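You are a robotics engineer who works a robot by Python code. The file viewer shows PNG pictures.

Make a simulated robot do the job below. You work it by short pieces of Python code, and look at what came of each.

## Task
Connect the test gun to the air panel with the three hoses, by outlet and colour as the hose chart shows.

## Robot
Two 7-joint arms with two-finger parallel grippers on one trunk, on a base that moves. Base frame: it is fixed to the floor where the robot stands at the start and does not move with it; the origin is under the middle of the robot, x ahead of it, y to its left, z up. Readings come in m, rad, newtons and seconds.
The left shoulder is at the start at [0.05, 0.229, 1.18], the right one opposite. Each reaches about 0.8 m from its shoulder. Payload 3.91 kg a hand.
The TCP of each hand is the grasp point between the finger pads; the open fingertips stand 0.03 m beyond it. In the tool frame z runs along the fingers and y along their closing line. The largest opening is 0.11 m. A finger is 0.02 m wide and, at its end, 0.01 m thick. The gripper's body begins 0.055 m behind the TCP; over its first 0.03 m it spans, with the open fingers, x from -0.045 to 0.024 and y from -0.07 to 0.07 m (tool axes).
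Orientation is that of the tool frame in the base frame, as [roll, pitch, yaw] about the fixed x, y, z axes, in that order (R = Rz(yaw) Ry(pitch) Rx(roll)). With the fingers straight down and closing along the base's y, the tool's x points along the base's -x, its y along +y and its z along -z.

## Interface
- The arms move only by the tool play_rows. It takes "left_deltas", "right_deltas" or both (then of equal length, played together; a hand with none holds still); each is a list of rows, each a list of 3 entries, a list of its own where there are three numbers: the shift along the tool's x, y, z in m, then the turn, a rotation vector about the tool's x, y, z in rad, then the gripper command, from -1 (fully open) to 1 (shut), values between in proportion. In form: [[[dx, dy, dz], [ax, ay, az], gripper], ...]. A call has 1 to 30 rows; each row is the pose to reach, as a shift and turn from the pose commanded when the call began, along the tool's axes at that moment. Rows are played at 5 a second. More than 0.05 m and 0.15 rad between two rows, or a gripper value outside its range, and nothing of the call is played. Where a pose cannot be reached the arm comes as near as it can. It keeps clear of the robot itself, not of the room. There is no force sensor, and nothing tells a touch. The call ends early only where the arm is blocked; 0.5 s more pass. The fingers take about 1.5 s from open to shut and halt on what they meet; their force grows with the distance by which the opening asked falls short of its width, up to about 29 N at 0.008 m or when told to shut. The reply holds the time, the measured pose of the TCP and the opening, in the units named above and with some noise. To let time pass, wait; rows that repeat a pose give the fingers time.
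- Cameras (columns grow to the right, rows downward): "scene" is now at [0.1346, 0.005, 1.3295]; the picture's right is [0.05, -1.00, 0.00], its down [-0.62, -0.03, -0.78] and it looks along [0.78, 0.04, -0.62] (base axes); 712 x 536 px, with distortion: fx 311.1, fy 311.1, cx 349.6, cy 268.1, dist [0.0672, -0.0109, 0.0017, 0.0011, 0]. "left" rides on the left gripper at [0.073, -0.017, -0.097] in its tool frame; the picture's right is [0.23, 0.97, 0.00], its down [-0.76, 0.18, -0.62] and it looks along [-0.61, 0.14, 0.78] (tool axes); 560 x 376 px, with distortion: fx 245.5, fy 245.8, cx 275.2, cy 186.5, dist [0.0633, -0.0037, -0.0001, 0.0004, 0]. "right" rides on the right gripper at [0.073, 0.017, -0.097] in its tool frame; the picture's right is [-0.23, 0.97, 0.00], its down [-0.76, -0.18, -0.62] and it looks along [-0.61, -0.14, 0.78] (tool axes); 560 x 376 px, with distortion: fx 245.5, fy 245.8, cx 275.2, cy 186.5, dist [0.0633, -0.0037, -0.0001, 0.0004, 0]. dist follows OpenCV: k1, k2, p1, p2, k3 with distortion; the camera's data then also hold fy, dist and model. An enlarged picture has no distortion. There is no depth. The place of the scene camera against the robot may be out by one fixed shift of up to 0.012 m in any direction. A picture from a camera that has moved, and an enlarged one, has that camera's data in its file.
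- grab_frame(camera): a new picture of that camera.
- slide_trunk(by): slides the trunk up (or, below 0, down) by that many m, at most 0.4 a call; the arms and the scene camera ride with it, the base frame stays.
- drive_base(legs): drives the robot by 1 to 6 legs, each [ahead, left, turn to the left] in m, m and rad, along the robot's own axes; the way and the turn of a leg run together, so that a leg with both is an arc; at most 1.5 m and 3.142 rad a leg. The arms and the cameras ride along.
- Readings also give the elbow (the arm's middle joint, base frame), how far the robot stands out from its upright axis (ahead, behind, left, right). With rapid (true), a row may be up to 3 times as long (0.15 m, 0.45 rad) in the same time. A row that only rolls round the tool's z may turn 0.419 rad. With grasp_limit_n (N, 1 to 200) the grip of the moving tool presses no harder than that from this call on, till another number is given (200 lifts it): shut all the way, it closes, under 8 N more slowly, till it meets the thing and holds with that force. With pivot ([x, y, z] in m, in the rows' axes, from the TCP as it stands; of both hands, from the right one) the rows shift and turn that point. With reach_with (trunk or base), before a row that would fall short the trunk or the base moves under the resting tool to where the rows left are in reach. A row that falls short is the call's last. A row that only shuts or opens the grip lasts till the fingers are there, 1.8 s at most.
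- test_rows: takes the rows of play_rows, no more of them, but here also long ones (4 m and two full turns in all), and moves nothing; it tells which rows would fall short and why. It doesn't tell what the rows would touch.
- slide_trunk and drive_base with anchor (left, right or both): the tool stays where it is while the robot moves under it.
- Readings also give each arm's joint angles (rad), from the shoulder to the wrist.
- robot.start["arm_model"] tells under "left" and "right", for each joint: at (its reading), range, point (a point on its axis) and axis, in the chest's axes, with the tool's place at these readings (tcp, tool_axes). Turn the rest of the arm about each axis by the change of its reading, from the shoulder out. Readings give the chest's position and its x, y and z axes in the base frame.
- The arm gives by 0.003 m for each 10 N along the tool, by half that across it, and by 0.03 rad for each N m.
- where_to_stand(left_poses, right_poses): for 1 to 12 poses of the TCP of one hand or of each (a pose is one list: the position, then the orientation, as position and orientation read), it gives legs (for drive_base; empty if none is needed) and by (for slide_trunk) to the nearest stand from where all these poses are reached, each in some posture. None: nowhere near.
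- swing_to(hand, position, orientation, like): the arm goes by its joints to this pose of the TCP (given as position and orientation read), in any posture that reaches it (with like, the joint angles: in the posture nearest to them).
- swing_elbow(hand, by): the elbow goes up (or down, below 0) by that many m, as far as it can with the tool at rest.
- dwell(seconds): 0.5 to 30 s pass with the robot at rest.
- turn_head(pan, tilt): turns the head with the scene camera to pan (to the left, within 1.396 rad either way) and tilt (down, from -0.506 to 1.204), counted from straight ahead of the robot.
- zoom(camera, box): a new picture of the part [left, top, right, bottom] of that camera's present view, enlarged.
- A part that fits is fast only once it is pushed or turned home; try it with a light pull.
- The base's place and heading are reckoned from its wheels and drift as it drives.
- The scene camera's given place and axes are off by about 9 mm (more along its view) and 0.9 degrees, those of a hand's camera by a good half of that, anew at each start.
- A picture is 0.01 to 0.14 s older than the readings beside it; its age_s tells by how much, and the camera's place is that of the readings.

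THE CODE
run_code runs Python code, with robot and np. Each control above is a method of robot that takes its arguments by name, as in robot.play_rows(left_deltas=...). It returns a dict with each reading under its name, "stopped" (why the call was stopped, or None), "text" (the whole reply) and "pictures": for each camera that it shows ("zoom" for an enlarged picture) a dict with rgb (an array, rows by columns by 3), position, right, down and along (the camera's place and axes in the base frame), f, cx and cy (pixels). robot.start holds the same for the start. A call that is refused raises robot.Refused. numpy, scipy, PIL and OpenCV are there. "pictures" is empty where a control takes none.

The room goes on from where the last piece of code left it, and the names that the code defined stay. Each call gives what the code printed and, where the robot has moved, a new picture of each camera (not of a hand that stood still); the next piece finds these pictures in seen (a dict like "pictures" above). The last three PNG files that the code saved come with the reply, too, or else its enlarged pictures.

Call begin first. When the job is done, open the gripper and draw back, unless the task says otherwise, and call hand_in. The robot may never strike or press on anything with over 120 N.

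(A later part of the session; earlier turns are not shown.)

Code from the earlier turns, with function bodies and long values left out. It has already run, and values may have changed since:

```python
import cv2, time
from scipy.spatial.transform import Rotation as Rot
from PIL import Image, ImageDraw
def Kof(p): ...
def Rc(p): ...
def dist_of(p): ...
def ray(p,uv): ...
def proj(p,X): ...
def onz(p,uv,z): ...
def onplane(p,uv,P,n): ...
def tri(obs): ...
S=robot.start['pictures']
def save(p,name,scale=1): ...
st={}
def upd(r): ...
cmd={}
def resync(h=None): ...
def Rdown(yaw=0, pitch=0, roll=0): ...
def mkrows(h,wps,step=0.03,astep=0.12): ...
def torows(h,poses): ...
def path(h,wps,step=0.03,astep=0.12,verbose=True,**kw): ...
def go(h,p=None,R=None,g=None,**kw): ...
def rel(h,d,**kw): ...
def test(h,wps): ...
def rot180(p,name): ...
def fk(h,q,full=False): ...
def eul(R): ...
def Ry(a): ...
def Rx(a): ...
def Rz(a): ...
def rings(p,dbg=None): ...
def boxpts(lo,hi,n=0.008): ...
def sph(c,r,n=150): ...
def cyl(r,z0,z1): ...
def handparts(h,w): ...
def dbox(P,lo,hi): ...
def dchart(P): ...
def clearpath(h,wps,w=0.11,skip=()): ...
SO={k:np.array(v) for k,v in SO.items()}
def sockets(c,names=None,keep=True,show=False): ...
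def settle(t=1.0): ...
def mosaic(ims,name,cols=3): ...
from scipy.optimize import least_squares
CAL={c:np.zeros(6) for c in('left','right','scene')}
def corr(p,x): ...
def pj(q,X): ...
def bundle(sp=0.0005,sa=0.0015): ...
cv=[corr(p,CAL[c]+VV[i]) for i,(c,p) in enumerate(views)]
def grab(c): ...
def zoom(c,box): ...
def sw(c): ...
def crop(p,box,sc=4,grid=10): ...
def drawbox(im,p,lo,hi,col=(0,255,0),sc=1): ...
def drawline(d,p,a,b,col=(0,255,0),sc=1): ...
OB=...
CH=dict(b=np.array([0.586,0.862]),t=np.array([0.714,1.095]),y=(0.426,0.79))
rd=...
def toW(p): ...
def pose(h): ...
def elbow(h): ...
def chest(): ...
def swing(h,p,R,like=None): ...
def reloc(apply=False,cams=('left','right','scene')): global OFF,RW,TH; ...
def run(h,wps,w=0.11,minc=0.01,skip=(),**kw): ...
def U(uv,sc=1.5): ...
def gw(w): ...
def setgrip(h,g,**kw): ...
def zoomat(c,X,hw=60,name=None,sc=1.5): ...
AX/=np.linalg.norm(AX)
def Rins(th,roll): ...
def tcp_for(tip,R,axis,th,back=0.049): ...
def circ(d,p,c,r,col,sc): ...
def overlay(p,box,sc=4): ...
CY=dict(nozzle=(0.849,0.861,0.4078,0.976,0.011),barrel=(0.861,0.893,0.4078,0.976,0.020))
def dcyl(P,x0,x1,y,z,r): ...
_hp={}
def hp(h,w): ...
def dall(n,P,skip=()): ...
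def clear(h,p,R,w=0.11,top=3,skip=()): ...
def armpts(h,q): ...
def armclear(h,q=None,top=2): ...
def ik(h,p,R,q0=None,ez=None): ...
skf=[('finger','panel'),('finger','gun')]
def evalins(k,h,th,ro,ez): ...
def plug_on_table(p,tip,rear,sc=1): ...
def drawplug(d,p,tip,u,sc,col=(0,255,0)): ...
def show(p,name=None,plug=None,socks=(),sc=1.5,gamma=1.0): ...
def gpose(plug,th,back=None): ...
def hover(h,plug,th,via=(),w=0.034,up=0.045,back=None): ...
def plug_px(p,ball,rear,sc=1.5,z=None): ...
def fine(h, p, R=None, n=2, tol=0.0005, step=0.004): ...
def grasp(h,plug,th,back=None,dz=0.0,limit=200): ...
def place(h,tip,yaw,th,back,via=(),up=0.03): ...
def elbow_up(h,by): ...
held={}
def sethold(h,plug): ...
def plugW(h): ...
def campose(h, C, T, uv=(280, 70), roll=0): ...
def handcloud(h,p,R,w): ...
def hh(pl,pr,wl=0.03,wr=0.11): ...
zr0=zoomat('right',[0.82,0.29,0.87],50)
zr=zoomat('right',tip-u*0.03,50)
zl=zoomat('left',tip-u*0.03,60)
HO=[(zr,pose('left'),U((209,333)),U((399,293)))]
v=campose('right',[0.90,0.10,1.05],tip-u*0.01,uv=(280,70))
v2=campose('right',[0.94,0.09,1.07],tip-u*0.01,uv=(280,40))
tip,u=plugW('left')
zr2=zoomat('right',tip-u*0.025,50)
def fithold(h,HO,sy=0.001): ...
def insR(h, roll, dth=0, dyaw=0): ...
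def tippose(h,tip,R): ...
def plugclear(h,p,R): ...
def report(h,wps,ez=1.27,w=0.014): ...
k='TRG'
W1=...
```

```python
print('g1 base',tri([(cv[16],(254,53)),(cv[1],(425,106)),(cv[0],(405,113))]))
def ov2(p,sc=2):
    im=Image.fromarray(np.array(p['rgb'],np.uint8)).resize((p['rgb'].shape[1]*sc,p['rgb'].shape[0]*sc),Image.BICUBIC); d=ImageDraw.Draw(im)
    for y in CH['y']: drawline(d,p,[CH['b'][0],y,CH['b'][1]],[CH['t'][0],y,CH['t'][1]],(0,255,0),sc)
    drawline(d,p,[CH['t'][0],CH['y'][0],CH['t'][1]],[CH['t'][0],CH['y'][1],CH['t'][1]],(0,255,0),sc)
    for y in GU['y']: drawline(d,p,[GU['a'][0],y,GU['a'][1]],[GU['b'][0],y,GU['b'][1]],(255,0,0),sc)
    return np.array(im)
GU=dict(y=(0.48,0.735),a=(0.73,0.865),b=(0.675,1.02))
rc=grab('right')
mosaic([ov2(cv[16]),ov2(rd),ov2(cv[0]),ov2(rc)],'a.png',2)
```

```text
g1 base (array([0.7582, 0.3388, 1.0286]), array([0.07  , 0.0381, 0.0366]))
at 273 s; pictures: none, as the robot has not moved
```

View /workdir/runs/start0/a.png

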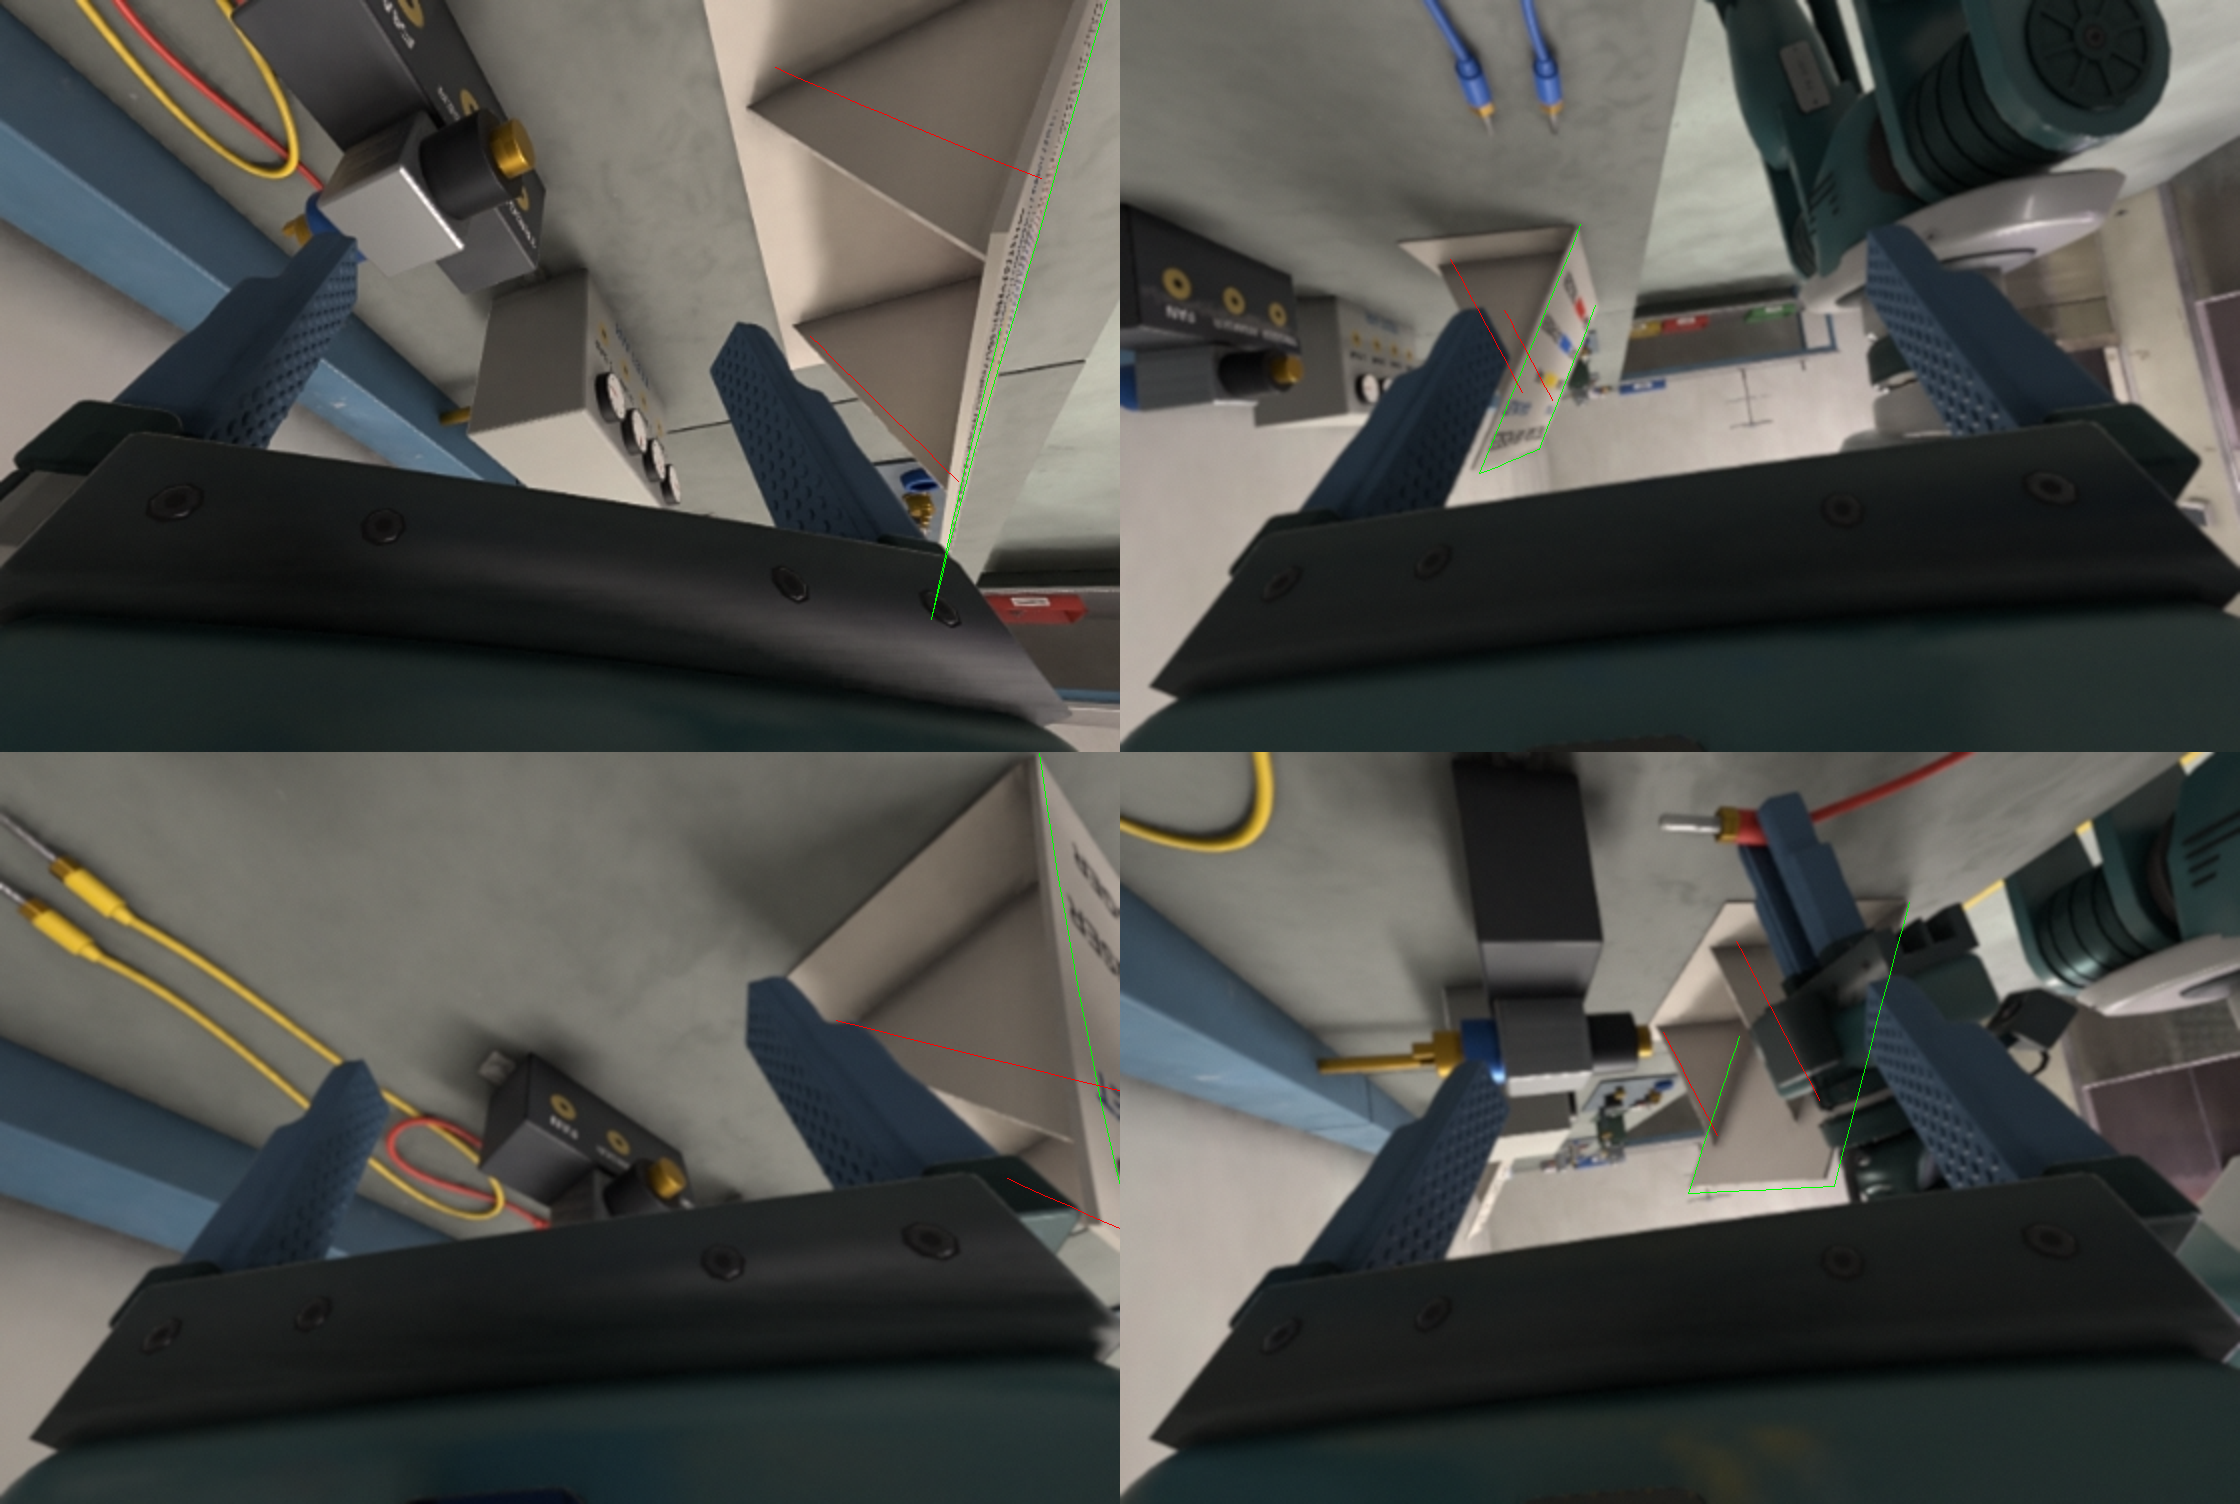

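```python
def h2(u,v,ox=0,oy=0): return U((u-ox,v-oy),2)
print('g1 base',tri([(cv[16],h2(750,107)),(rc,h2(1712,948,1120,752)),(rd,h2(1439,266,1120))]))
print('g2 base',tri([(cv[16],h2(794,326)),(rc,h2(1659,1025,1120,752))]))
print('g1 apex',tri([(cv[0],h2(1073,1143,0,752)),(rc,h2(1797,1121,1120,752))]))
print('g2 apex',onplane(rc,h2(1716,1147,1120,752),[0,0.72,0],[0,1,0]))
print('top back R',tri([(cv[16],h2(991,233)),(rd,h2(1473,468,1120)),(rc,h2(1826,1181,1120,752))]))
print('top front R',tri([(cv[16],h2(1010,234)),(rd,h2(1479,473,1120)),(rc,h2(1833,1186,1120,752))]))
print('top back L',onplane(rc,h2(1690,1186,1120,752),[0,0.786,0],[0,1,0]))
zc=zoom('right',[260,100,420,230]); show(zc,'b.png',gamma=0.8)
```

```text
g1 base (array([0.747 , 0.4962, 0.8647]), array([0.0009, 0.0013, 0.0011]))
g2 base (array([0.7404, 0.7191, 0.8603]), array([0.0014, 0.0014]))
g1 apex (array([0.7035, 0.4726, 1.0353]), array([0.0031, 0.0031]))
g2 apex [0.6857 0.72   1.0372]
top back R (array([0.7193, 0.4268, 1.0895]), array([0.0005, 0.0006, 0.0008]))
top front R (array([0.7156, 0.4253, 1.094 ]), array([0.0026, 0.0021, 0.0009]))
top back L [0.7101 0.786  1.0853]
at 273 s; pictures: b.png
```

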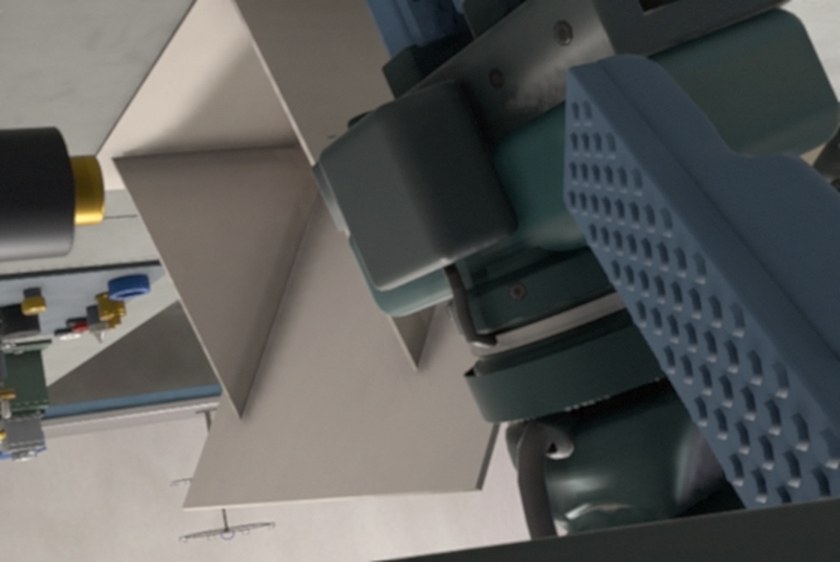

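```python
def dchart(P):
    sh=(P[:,1]-0.426)/0.36*(-0.008)
    xz=np.c_[P[:,0]-np.clip(sh,-0.008,0),P[:,2]]
    a,b=np.array([0.5915,0.861]),np.array([0.7170,1.0915])
    t=np.clip((xz-a)@(b-a)/np.dot(b-a,b-a),0,1)
    d=np.linalg.norm(xz-a-np.outer(t,b-a),axis=1)-0.003; dy=np.maximum(np.maximum(0.425-P[:,1],P[:,1]-0.787),0)
    D=np.where(dy>0,np.hypot(np.maximum(d,0),dy),d)
    a,b=np.array([0.748,0.863]),np.array([0.692,1.038]); t=np.clip((xz-a)@(b-a)/np.dot(b-a,b-a),0,1)
    dv=xz-a-np.outer(t,b-a); d=np.linalg.norm(dv,axis=1)*(dv[:,0]>0)+(dv[:,0]<=0)*np.maximum(xz[:,1]-1.038,0)+(dv[:,0]<=0)*np.maximum(0.6+(xz[:,1]-0.861)*0.54-xz[:,0],0)
    for y in (0.496,0.719): D=np.minimum(D,np.hypot(d,np.maximum(np.abs(P[:,1]-y)-0.002,0)))
    return D
def camRt(h):
    sg=1 if h=='right' else -1
    return np.array([[-sg*0.2273,0.9738,0],[-0.7613,-sg*0.178,-0.6235],[-0.6072,-sg*0.1413,0.7818]]).T, np.array([0.073,sg*0.017,-0.097])
lo,hi=[-0.0135,-0.0135,-0.027],[0.0135,0.0135,-0.001]
pl,Rl=pose('left'); Rt,ct=camRt('left')
zc=zoomat('right',pl+Rl@ct,50); im=Image.fromarray(show(zc,gamma=0.6)); d=ImageDraw.Draw(im)
def drawobox(d,p,lo,hi,o,R,col,sc):
    C=np.array([[a,b,c] for a in(lo[0],hi[0]) for b in(lo[1],hi[1]) for c in(lo[2],hi[2])])@R.T+o
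    for i in range(8):
        for j in range(i):
            if bin(i^j).count('1')==1: drawline(d,p,C[i],C[j],col,sc)
drawobox(d,zc,lo,hi,pl+Rl@ct,Rl@Rt,(0,255,0),1.5)
zd=zoomat('scene',pl+Rl@np.array([0.02,0,-0.1]),60); im2=Image.fromarray(show(zd,gamma=0.6,sc=1.05)); d=ImageDraw.Draw(im2)
drawobox(d,zd,lo,hi,pl+Rl@ct,Rl@Rt,(0,255,0),1.05)
ze=zoomat('right',pl+Rl@np.array([-0.01,0,-0.1]),80); im3=Image.fromarray(show(ze,gamma=0.6)); d=ImageDraw.Draw(im3)
drawobox(d,ze,[-.045,-.02,-.11],[-.024,.02,-.068],pl,Rl,(0,255,0),1.5); drawobox(d,ze,[-.024,-.07,-.11],[.024,.07,-.055],pl,Rl,(255,0,0),1.5)
mosaic([np.array(i) for i in (im,im2,im3)],'a.png',2)
```

```text
at 273 s; pictures: a.png
```

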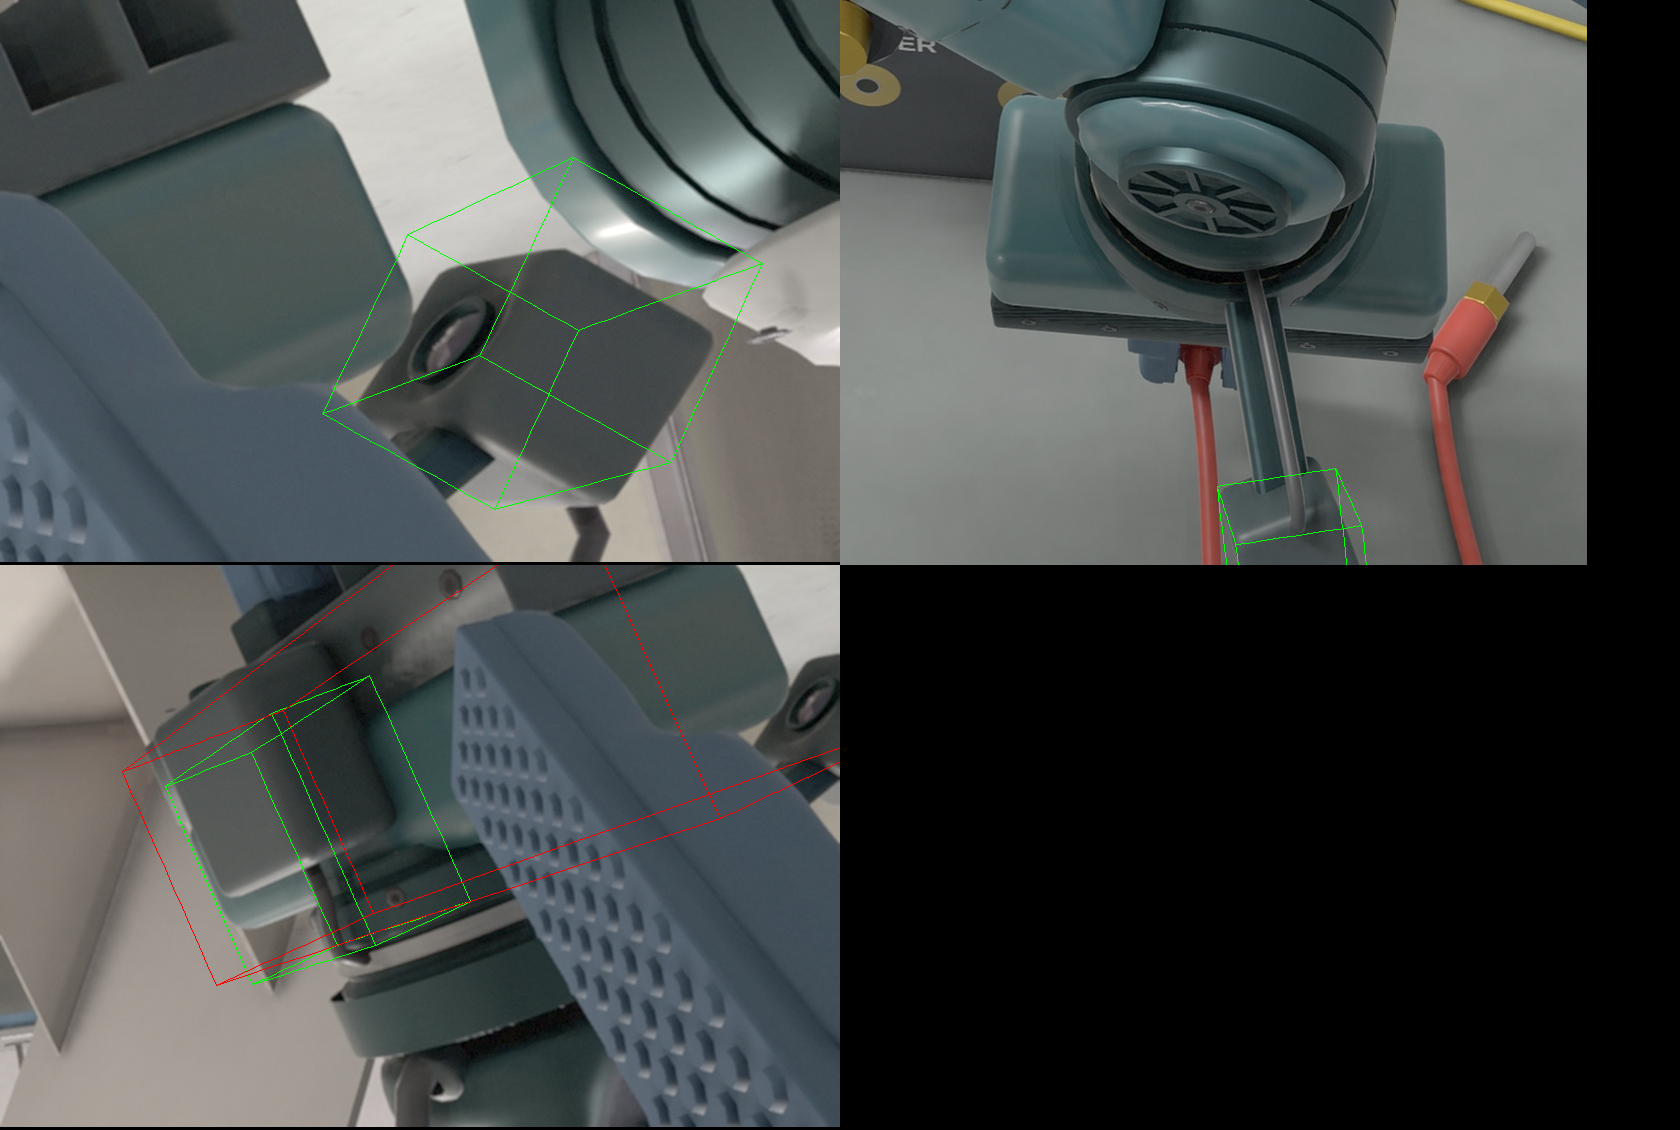

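```python
def edges(lo,hi,n=0.007):
    ax=[np.linspace(l,h,max(2,int((h-l)/n)+1)) for l,h in zip(lo,hi)]
    G=np.stack(np.meshgrid(*ax,indexing='ij'),-1).reshape(-1,3)
    return G[(np.isclose(G,lo)|np.isclose(G,hi)).sum(1)>=2]
def handparts(h,w):
    a=w/2; Rt,ct=camRt(h); sg=1 if h=='right' else -1
    return dict(finger=np.vstack([edges([-.01,a,0.008],[.01,a+.01,.03]),edges([-.01,-a-.01,0.008],[.01,-a,.03]),edges([-.011,a,-.055],[.011,a+.017,.008]),edges([-.011,-a-.017,-.055],[.011,-a,.008])]),
      body=np.vstack([edges([-.024,-.07,-.105],[.024,.07,-.055]),edges([-.024,-.07,-.08],[.024,.07,-.068])]), box=edges([-.045,-.019,-.098],[-.024,.019,-.060]),
      cam=np.vstack([edges([-.0125,-.0125,-.025],[.0125,.0125,-.002],.004)@Rt.T+ct,np.linspace([.08,sg*.019,-.133],[.03,sg*.007,-.137],8)]), wrist=None)
_hp.clear()
def cloud(h,w=0.014):
    t,u=held[h]; return np.vstack(list(hp(h,w).values())+[sph([0,0,-0.19],0.036,250)]), np.array([t-u*s for s in np.linspace(0.003,0.06,12)])
def dmin(P):
    return min([dbox(P,*OB[o]).min() for o in('table','panel','gun','head','foot')]+[dcyl(P,*c).min() for c in CY.values()]+[dchart(P).min()])
def xpose(h,x): return tippose(h,x[:3],insR(h,x[3],x[4],x[5]))
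def optpath(h,X,iters=400,target=0.016,seed=0):
    rng=np.random.default_rng(seed); C,Pl=cloud(h); C=C[::1]; X=np.array(X,float)
    def segc(a,b):
        n=int(max(np.linalg.norm(a[:3]-b[:3])/0.012,np.abs(a[3:]-b[3:]).max()/4))+2; c=[]
        for s in np.linspace(0,1,n):
            p,R=xpose(h,a+(b-a)*s); c.append(min(dmin(C@R.T+p),dmin(Pl@R.T+p)+0.006))
        c=np.array(c); L=np.linalg.norm(a[:3]-b[:3])+np.radians(np.linalg.norm(a[3:]-b[3:]))*0.15
        return (np.maximum(target-c,0)**2).mean()*1e5*(L+0.02)+np.maximum(target-c.min(),0)**2*1e4+L*2,c.min()
    S_=[segc(X[i],X[i+1]) for i in range(len(X)-1)]; t0=time.time()
    for it in range(iters):
        if time.time()-t0>40: break
        i=rng.integers(1,len(X)-1); y=X[i]+rng.normal(size=6)*np.array([.004,.008,.008,3,2,4])*rng.choice([0.3,1,2])*(rng.random(6)<0.5)
        a,b=segc(X[i-1],y),segc(y,X[i+1])
        if a[0]+b[0]<S_[i-1][0]+S_[i][0]: X[i]=y; S_[i-1],S_[i]=a,b
    print(X,[round(s[1],4) for s in S_],it); return X
k='TRG'
for ro in (-5,-10,-15,-20):
    print(ro); report('left',[tippose('left',SO[k]-AX*0.003,insR('left',ro)),tippose('left',SO[k]+AX*0.031,insR('left',ro))],w=0.022)
```

```text
-5
[0.819 0.466 0.936] [(0.0118, 'cam', 'chart'), (0.0244, 'body', 'nozzle')] (0.0051, 'plug', 'gun') [(0.0096, 'wj', 'chart')] e0.0
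[0.853 0.465 0.936] [(0.0045, 'body', 'barrel'), (0.0115, 'body', 'nozzle')] (-0.0259, 'plug', 'gun') [(0.041, 'wj', 'chart')] e0.0
-10
[0.819 0.468 0.936] [(0.012, 'cam', 'chart'), (0.0275, 'ball', 'chart')] (0.0051, 'plug', 'gun') [(0.0089, 'wj', 'chart')] e0.0
[0.853 0.468 0.936] [(0.01, 'body', 'barrel'), (0.0153, 'body', 'nozzle')] (-0.0259, 'plug', 'gun') [(0.0408, 'wj', 'chart')] e0.0
-15
[0.819 0.47  0.935] [(0.0111, 'cam', 'chart'), (0.0261, 'ball', 'chart')] (0.0051, 'plug', 'gun') [(0.0077, 'wj', 'chart')] e0.0
[0.853 0.47  0.935] [(0.0151, 'body', 'barrel'), (0.0209, 'body', 'nozzle')] (-0.0259, 'plug', 'gun') [(0.0403, 'wj', 'chart')] e0.0
-20
[0.819 0.472 0.934] [(0.0028, 'cam', 'chart'), (0.0247, 'ball', 'chart')] (0.0051, 'plug', 'gun') [(0.0063, 'wj', 'chart')] e0.0
[0.853 0.472 0.934] [(0.0212, 'body', 'barrel'), (0.0265, 'finger', 'barrel')] (-0.0259, 'plug', 'gun') [(0.0403, 'wj', 'chart')] e0.0
at 273 s; pictures: none, as the robot has not moved
```

```python
tip,u=plugW('left')
X=optpath('left',[np.r_[tip,0,0,0],[0.86,0.36,0.915,-8,-3,15],[0.875,0.425,0.912,-12,-3,18],np.r_[SO[k]-AX*0.006,-11,-2,12],np.r_[SO[k]-AX*0.004,-11,0,0]],iters=900,target=0.022)
report('left',[xpose('left',x) for x in X])
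```

```text
[[  0.8605   0.2917   0.9059   0.       0.       0.    ]
 [  0.867    0.3675   0.9092  -5.8443  -4.2381  11.7283]
 [  0.8731   0.4245   0.9141  -7.2535  -5.8289  16.1877]
 [  0.8786   0.4479   0.8996 -14.6605  -9.1507  11.3038]
 [  0.8834   0.4627   0.9099 -11.       0.       0.    ]] [np.float64(0.0285), np.float64(0.022), np.float64(0.0167), np.float64(0.0112)] 570
[0.795 0.292 0.932] [(0.0395, 'finger', 'table'), (0.058, 'body', 'nozzle')] (0.0405, 'plug', 'gun') [(0.0566, 'fore', 'chart')] e0.0
[0.804 0.358 0.94 ] [(0.0285, 'box', 'nozzle'), (0.0322, 'box', 'barrel')] (0.0225, 'plug', 'gun') [(0.0354, 'wj', 'chart')] e0.0
[0.812 0.411 0.947] [(0.022, 'box', 'barrel'), (0.0235, 'finger', 'nozzle')] (0.0163, 'plug', 'gun') [(0.021, 'wj', 'chart')] e0.0
[0.818 0.443 0.935] [(0.0167, 'body', 'barrel'), (0.0167, 'cam', 'chart')] (0.0108, 'plug', 'gun') [(0.0267, 'wj', 'chart')] e0.0
[0.818 0.468 0.936] [(0.0112, 'cam', 'chart'), (0.0264, 'ball', 'chart')] (0.0061, 'plug', 'gun') [(0.0078, 'wj', 'chart')] e0.0
at 273 s; pictures: none, as the robot has not moved
```

```python
def follow(h,Xs,step=0.006,astep=0.04):
    for x in Xs:
        path(h,[xpose(h,x)],step=step,astep=astep,verbose=False); settle(0.5)
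        print('tip',plugW(h)[0],'want',x[:3],clear(h,*pose(h),0.014,1,skf),armclear(h,None,1),'elb',elbow(h))
follow('left',X[1:3])
v=campose('right',[0.815,0.11,0.955],SO[k]-AX*0.02,uv=(280,80)); print(hh(cmd['left'],v),v[0])
run('right',[v]); settle(0.7)
def look(k,cams=('right','left'),h='left',hw=(47,55)):
    Z=[zoomat(c,SO[k]-AX*0.015,w_ if c!='scene' else 60) for c,w_ in zip(cams,hw)]
    mosaic([show(z,None,plugW(h),[k],gamma=0.7) for z in Z],'a.png',2); return Z
Z=look(k)
```

```text
tip [0.8663 0.3672 0.9087] want [0.867  0.3675 0.9092] [(0.0289, 'box', 'nozzle')] [(0.0357, 'wj', 'chart')] elb [0.7109 0.6126 1.2939]
tip [0.8735 0.424  0.9129] want [0.8731 0.4245 0.9141] [(0.0209, 'box', 'barrel')] [(0.0208, 'wj', 'chart')] elb [0.6942 0.6601 1.2984]
0.082 [0.8446 0.2249 0.9859]
clear ((0.0729, 'cam', 'table'), 11) every row is in reach
right at [0.8442 0.2254 0.9855] err [-0.0004  0.0005 -0.0004] aerr 0.007 w 0.11 t 280.9
at 282 s; pictures: scene, right, left, a.png
```

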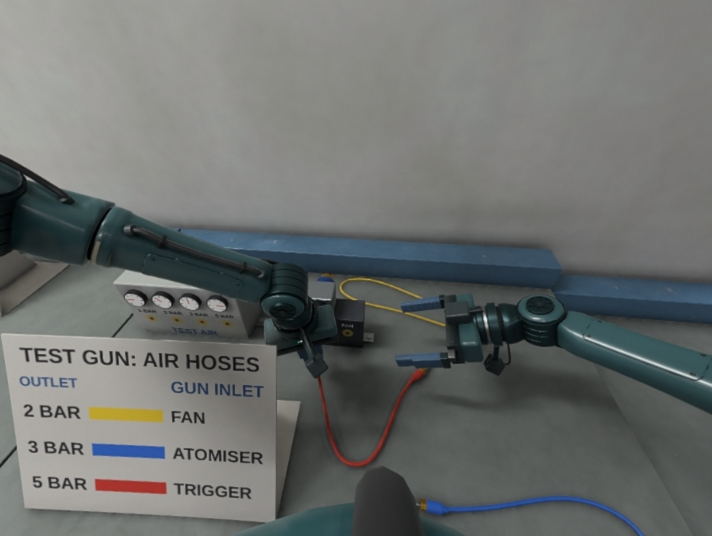

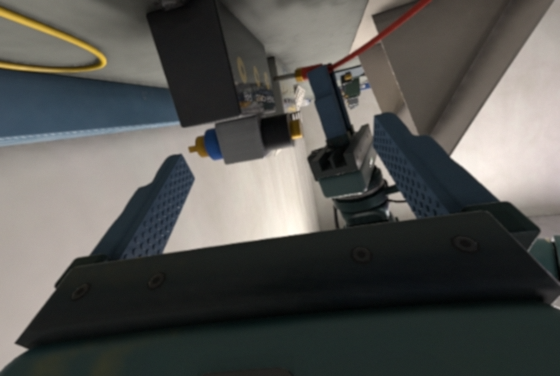

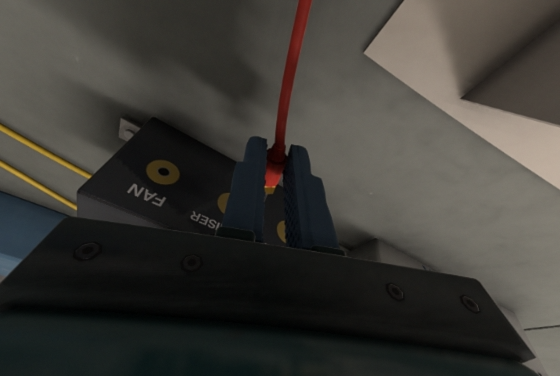

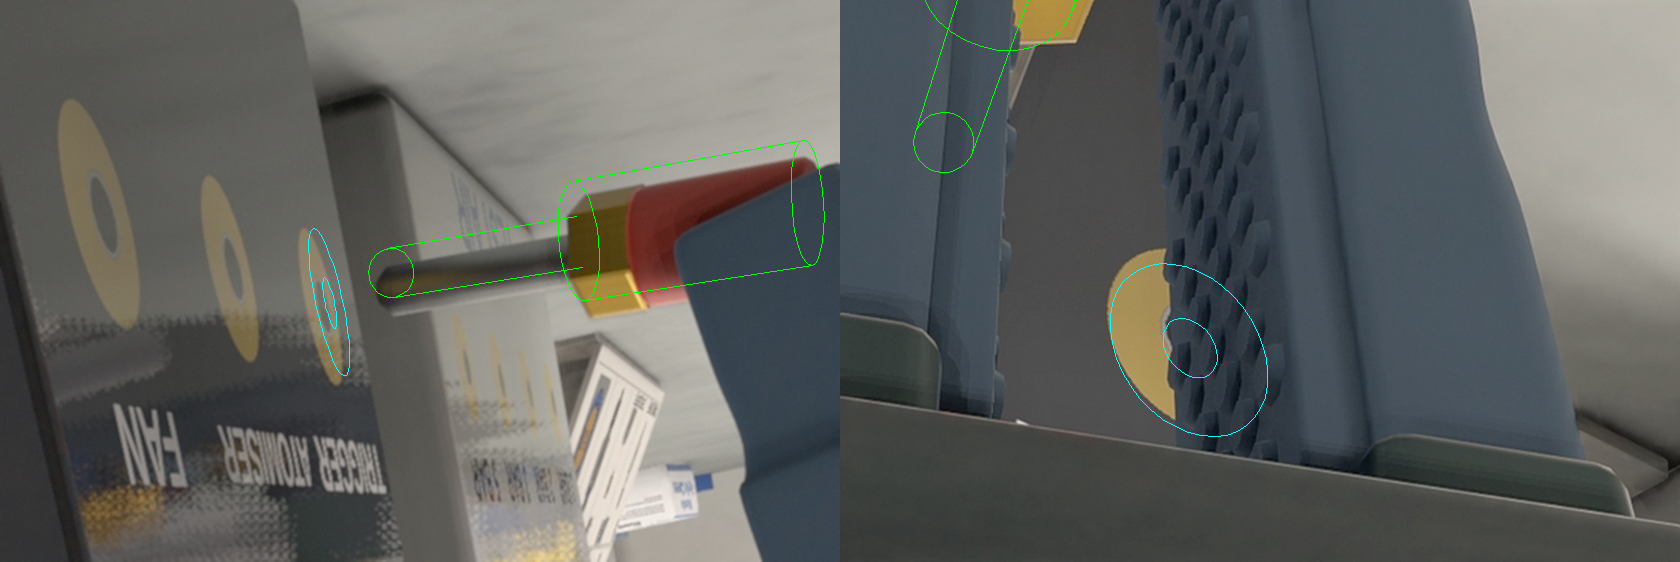

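```python
def ringfit(p,k,r0=0.011,verbose=True):
    # rectify the face round the socket, then fit the ring's outer edge where it borders the bare face
    n=161; g=np.linspace(-0.016,0.016,n); Y,Zz=np.meshgrid(g,g)
    P=SO[k]+np.c_[0*Y.ravel(),Y.ravel(),Zz.ravel()]; uv=proj(p,P).astype(np.float32)
    im=cv2.remap(np.array(p['rgb'],np.float32),uv[:,0].reshape(n,n),uv[:,1].reshape(n,n),cv2.INTER_LINEAR,borderValue=np.nan)
    im=cv2.GaussianBlur(im,(0,0),1.0); y=(im[...,0]+im[...,1])/2-im[...,2]
    hi_=np.nanpercentile(y,97); c=np.zeros(2)
    if not hi_>15: return None
    from scipy.ndimage import map_coordinates
    pts=[]
    for a in np.linspace(0,2*np.pi,120,endpoint=False):
        rr=np.arange(0.006,0.0158,0.0001); ii=(rr*np.sin(a)+0.016)/0.0002; jj=(rr*np.cos(a)+0.016)/0.0002
        v=map_coordinates(y,[ii,jj],order=1)
        if np.isnan(v).any() or v.max()<0.6*hi_: continue
        m=np.where(v>0.5*v.max())[0]; e=m[0]
        while e+1<len(v) and v[e+1]>0.5*v.max(): e+=1
        if e>len(v)-6: continue
        pts.append([rr[e]*np.cos(a),rr[e]*np.sin(a)])
    pts=np.array(pts)
    if len(pts)<12: return None
    G=np.stack(np.meshgrid(np.arange(-.004,.004,.0001),np.arange(-.004,.004,.0001)),-1).reshape(-1,2)
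    D=np.linalg.norm(pts[None]-G[:,None],axis=2)-r0; sc=(np.exp(-(D/0.0003)**2)-3*(D>0.0008)).sum(1); c=G[sc.argmax()]
    inl=np.abs(np.linalg.norm(pts-c,axis=1)-r0)<0.0005
    c=least_squares(lambda c:(np.linalg.norm(pts[inl]-c,axis=1)-r0)*1000,c,x_scale=0.001).x
    if verbose: print(k,'apparent offset y,z mm',np.round(c*1000,2),'inliers',inl.sum(),'rms %.2f'%(1000*np.std(np.linalg.norm(pts[inl]-c,axis=1))),'r %.2f'%(1000*np.mean(np.linalg.norm(pts[inl]-c,axis=1))))
    return SO[k]+np.r_[0,c]
ringfit(Z[1],'TRG'); ringfit(zoomat('left',SO['FAN'],50),'FAN')
follow('left',X[3:])
Z=look(k); Sa=ringfit(Z[1],k); 
for kk in('ATO','FAN'): ringfit(zoomat('left',SO[kk],50),kk)
```

```text
TRG apparent offset y,z mm [-0.01 -1.41] inliers 50 rms 0.05 r 11.01
FAN apparent offset y,z mm [ 0.05 -1.43] inliers 120 rms 0.04 r 11.05
tip [0.8797 0.4482 0.9   ] want [0.8786 0.4479 0.8996] [(0.0159, 'body', 'barrel')] [(0.028, 'wj', 'chart')] elb [0.665  0.706  1.2746]
tip [0.8827 0.4633 0.9087] want [0.8834 0.4627 0.9099] [(0.0111, 'cam', 'chart')] [(0.0081, 'wj', 'chart')] elb [0.6504 0.7316 1.275 ]
TRG apparent offset y,z mm [-0.67 -0.22] inliers 27 rms 0.05 r 11.00
ATO apparent offset y,z mm [-0.48 -0.26] inliers 120 rms 0.04 r 11.01
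FAN apparent offset y,z mm [-0.27 -0.3 ] inliers 120 rms 0.04 r 11.03
at 286 s; pictures: scene, left, a.png
```

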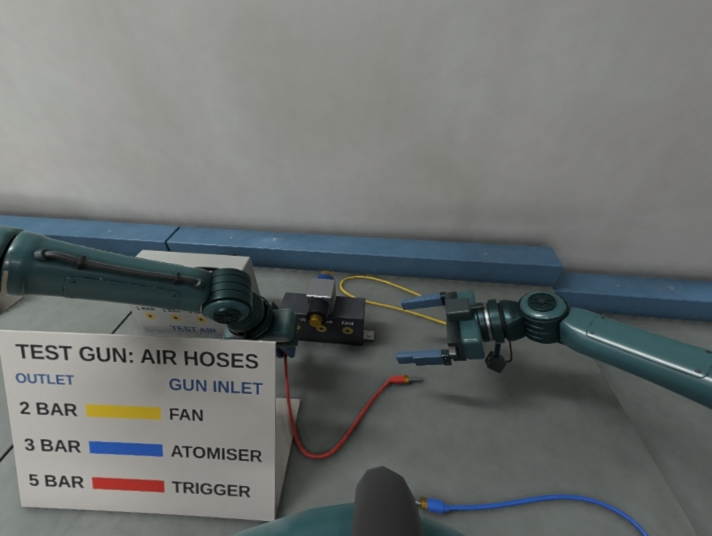

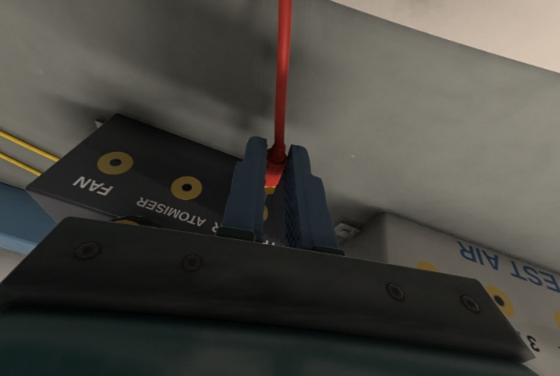

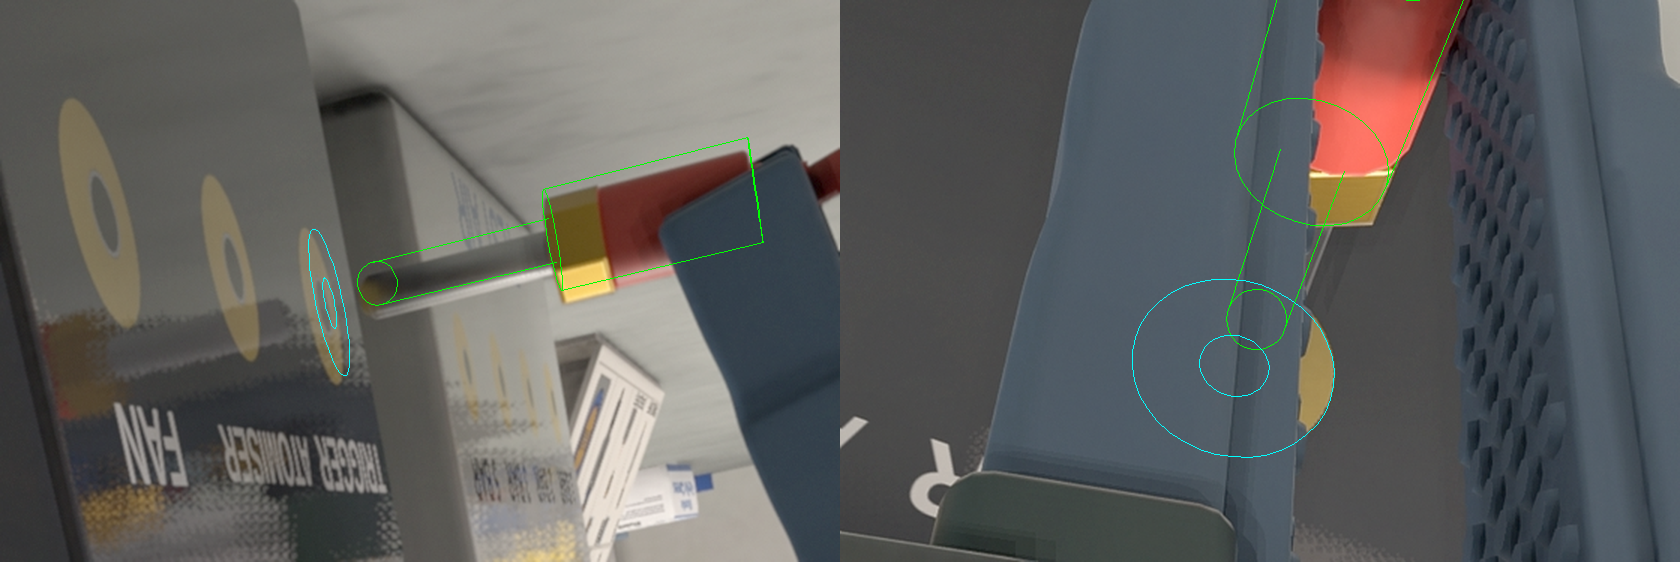

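```python
def nudge(h,d,**kw):
    go(h,cmd[h][0]+np.array(d)/1000.,step=0.002,verbose=False,**kw); settle(0.6); print('tip',plugW(h)[0],'dir',plugW(h)[1],'cmd err',(pose(h)[0]-cmd[h][0])*1000,'w',st[h+'_gripper_width'])
def sideoff(z,k,ball,ring=None,sc=1.5):
    # offset of the pin's ball centre from the socket in the vertical plane through the socket axis
    n=np.cross([0,0,1.],AX); S_=onplane(z,U(ring,sc),SO[k],n); B=onplane(z,U(ball,sc),SO[k],n); print('gap mm %.1f  dz mm %.2f'%((S_-B)@AX*1000-3,(B-S_)[2]*1000))
nudge('left',[3.5,-1.5,-0.3])
Z=look(k); Sa=ringfit(Z[1],k); Sr=ringfit(Z[0],k); print((proj(Z[0],Sr)+.5)*1.5)
```

```text
tip [0.8868 0.4608 0.908 ] dir [ 1.     -0.004   0.0014] cmd err [-0.0739 -0.5413 -1.6651] w 0.0128
TRG apparent offset y,z mm [-0.16  0.04] inliers 35 rms 0.05 r 11.00
TRG apparent offset y,z mm [-6.86  1.12] inliers 10 rms 0.08 r 10.95
[320.5303 307.0463]
at 287 s; pictures: scene, a.png
```

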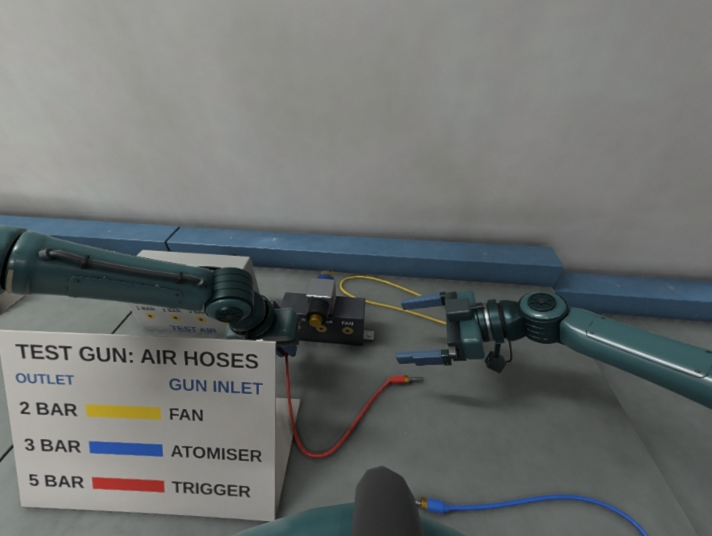

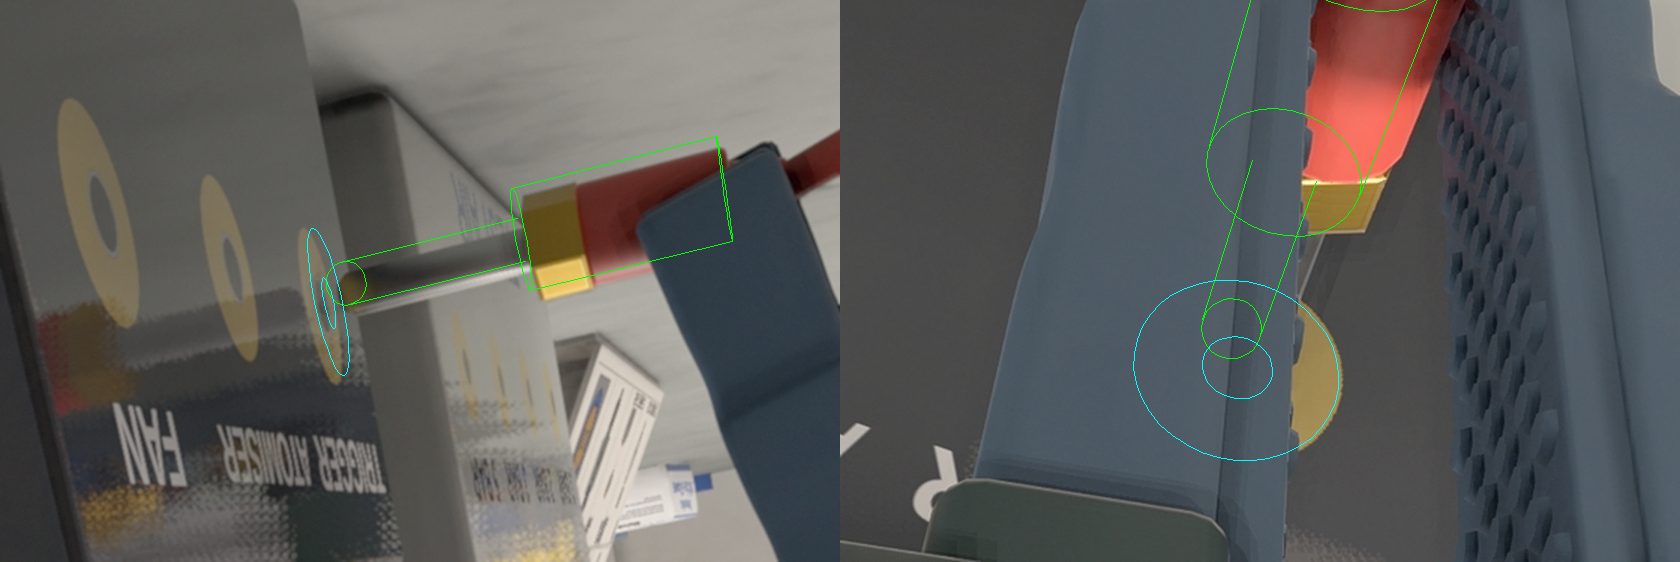

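```python
MT={}
for h in('left','right'):
    p0=np.array(robot.start[h+'_position']); R0=Rot.from_euler('xyz',robot.start[h+'_orientation']).as_matrix(); q=corr(S[h],CAL[h])
    print(h,R0.T@(np.array(S[h]['position'])-p0),R0.T@Rc(S[h]))
def handfrom(h,z):
    Rt,ct=camRt(h); q=corr(dict(position=ct,right=Rt[:,0],down=Rt[:,1],along=Rt[:,2]),CAL[h])
    R=Rc(z)@Rc(q).T; return z['position']-R@q['position'],R
print(handfrom('left',Z[1])[0],pose('left')[0],cmd['left'][0])
def look(k,cams=('right','left'),h='left',hw=(47,55),over=True):
    Z=[zoomat(c,SO[k]-AX*0.015,w_ if c!='scene' else 60) for c,w_ in zip(cams,hw)]
    p,R=handfrom(h,Z[cams.index(h)]) if h in cams else pose(h)
    pl=(p+R@held[h][0],R@held[h][1]); print('tip by picture pose',pl[0])
    mosaic([show(z,None,pl if over else None,[k] if over else [],gamma=0.7) for z in Z],'a.png',2); return Z
nudge('left',[0,0,0.4]); nudge('left',AX*9)
Z=look(k)
```

```text
left [ 0.0708 -0.0178 -0.0971] [[ 0.2262 -0.7616 -0.6073]
 [ 0.9741  0.1757  0.1424]
 [-0.0017 -0.6237  0.7816]]
right [ 0.0719  0.0194 -0.0953] [[-0.2267 -0.7608 -0.6081]
 [ 0.9739 -0.1773 -0.1413]
 [-0.0004 -0.6243  0.7811]]
[0.821  0.468  0.9348] [0.8215 0.4662 0.9336] [0.8216 0.4667 0.9353]
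tip [0.8869 0.4609 0.908 ] dir [ 1.     -0.004   0.0014] cmd err [-0.001  -0.4201 -2.0651] w 0.0128
tip [0.8954 0.4619 0.909 ] dir [ 1.     -0.0055  0.0015] cmd err [-0.5105  0.7207 -1.1651] w 0.0128
tip by picture pose [0.8951 0.4623 0.9102]
at 290 s; pictures: scene, left, a.png
```

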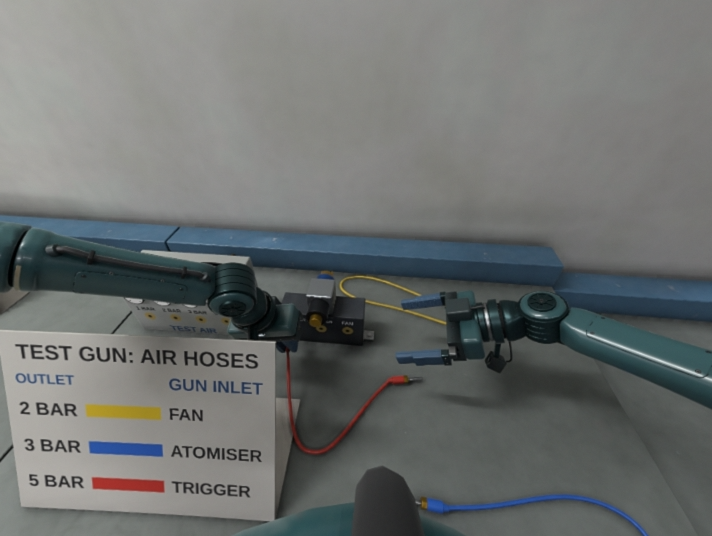

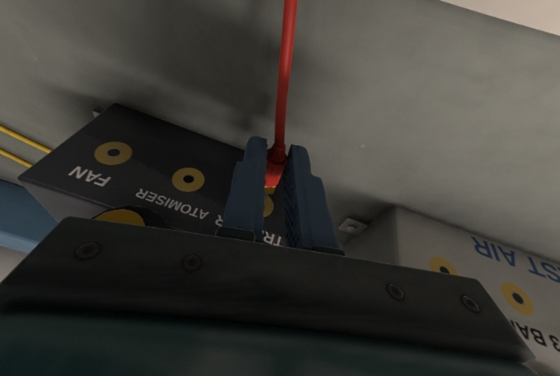

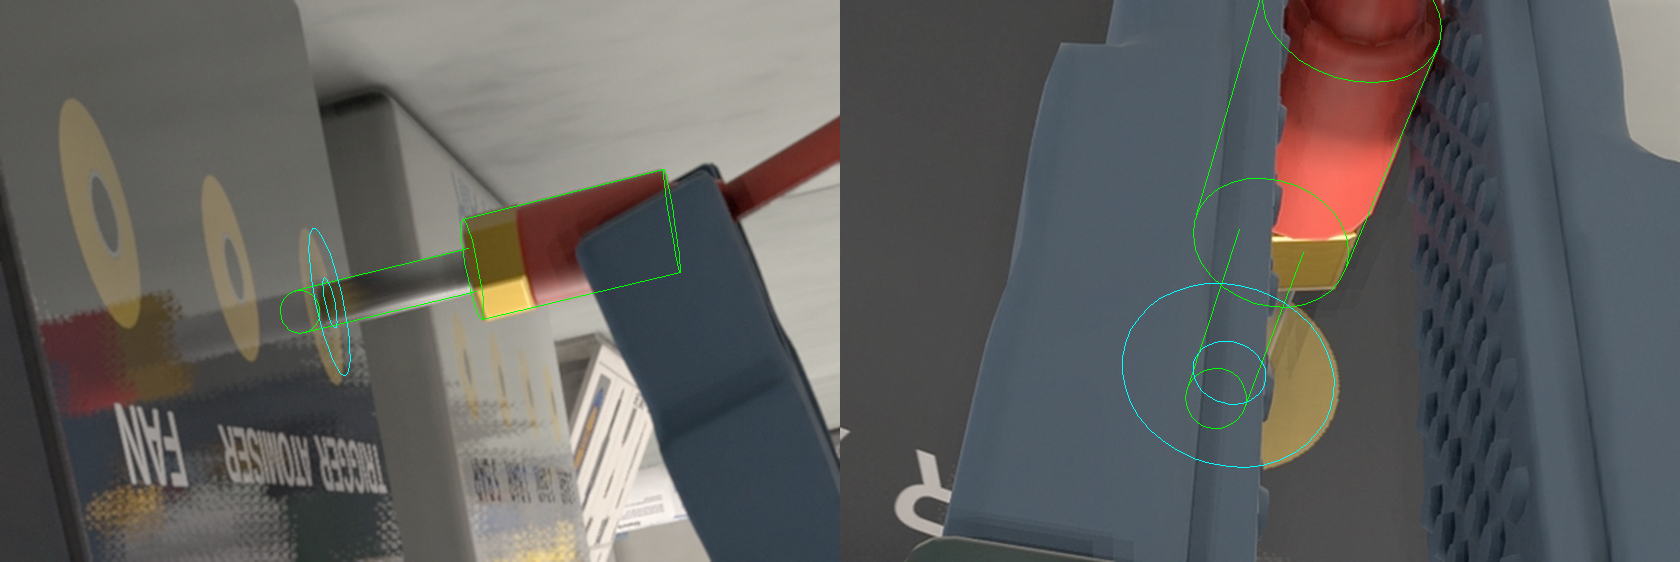

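```python
nudge('left',AX*14)
Z=look(k); print(clear('left',*pose('left'),0.014,2,skf))
```

```text
tip [0.9066 0.4613 0.9087] dir [ 1.     -0.0058 -0.0037] cmd err [-3.136   0.2423 -1.0651] w 0.0128
tip by picture pose [0.9065 0.4621 0.9098]
[(0.0139, 'body', 'barrel'), (0.0181, 'body', 'nozzle')]
at 293 s; pictures: scene, left, a.png
```

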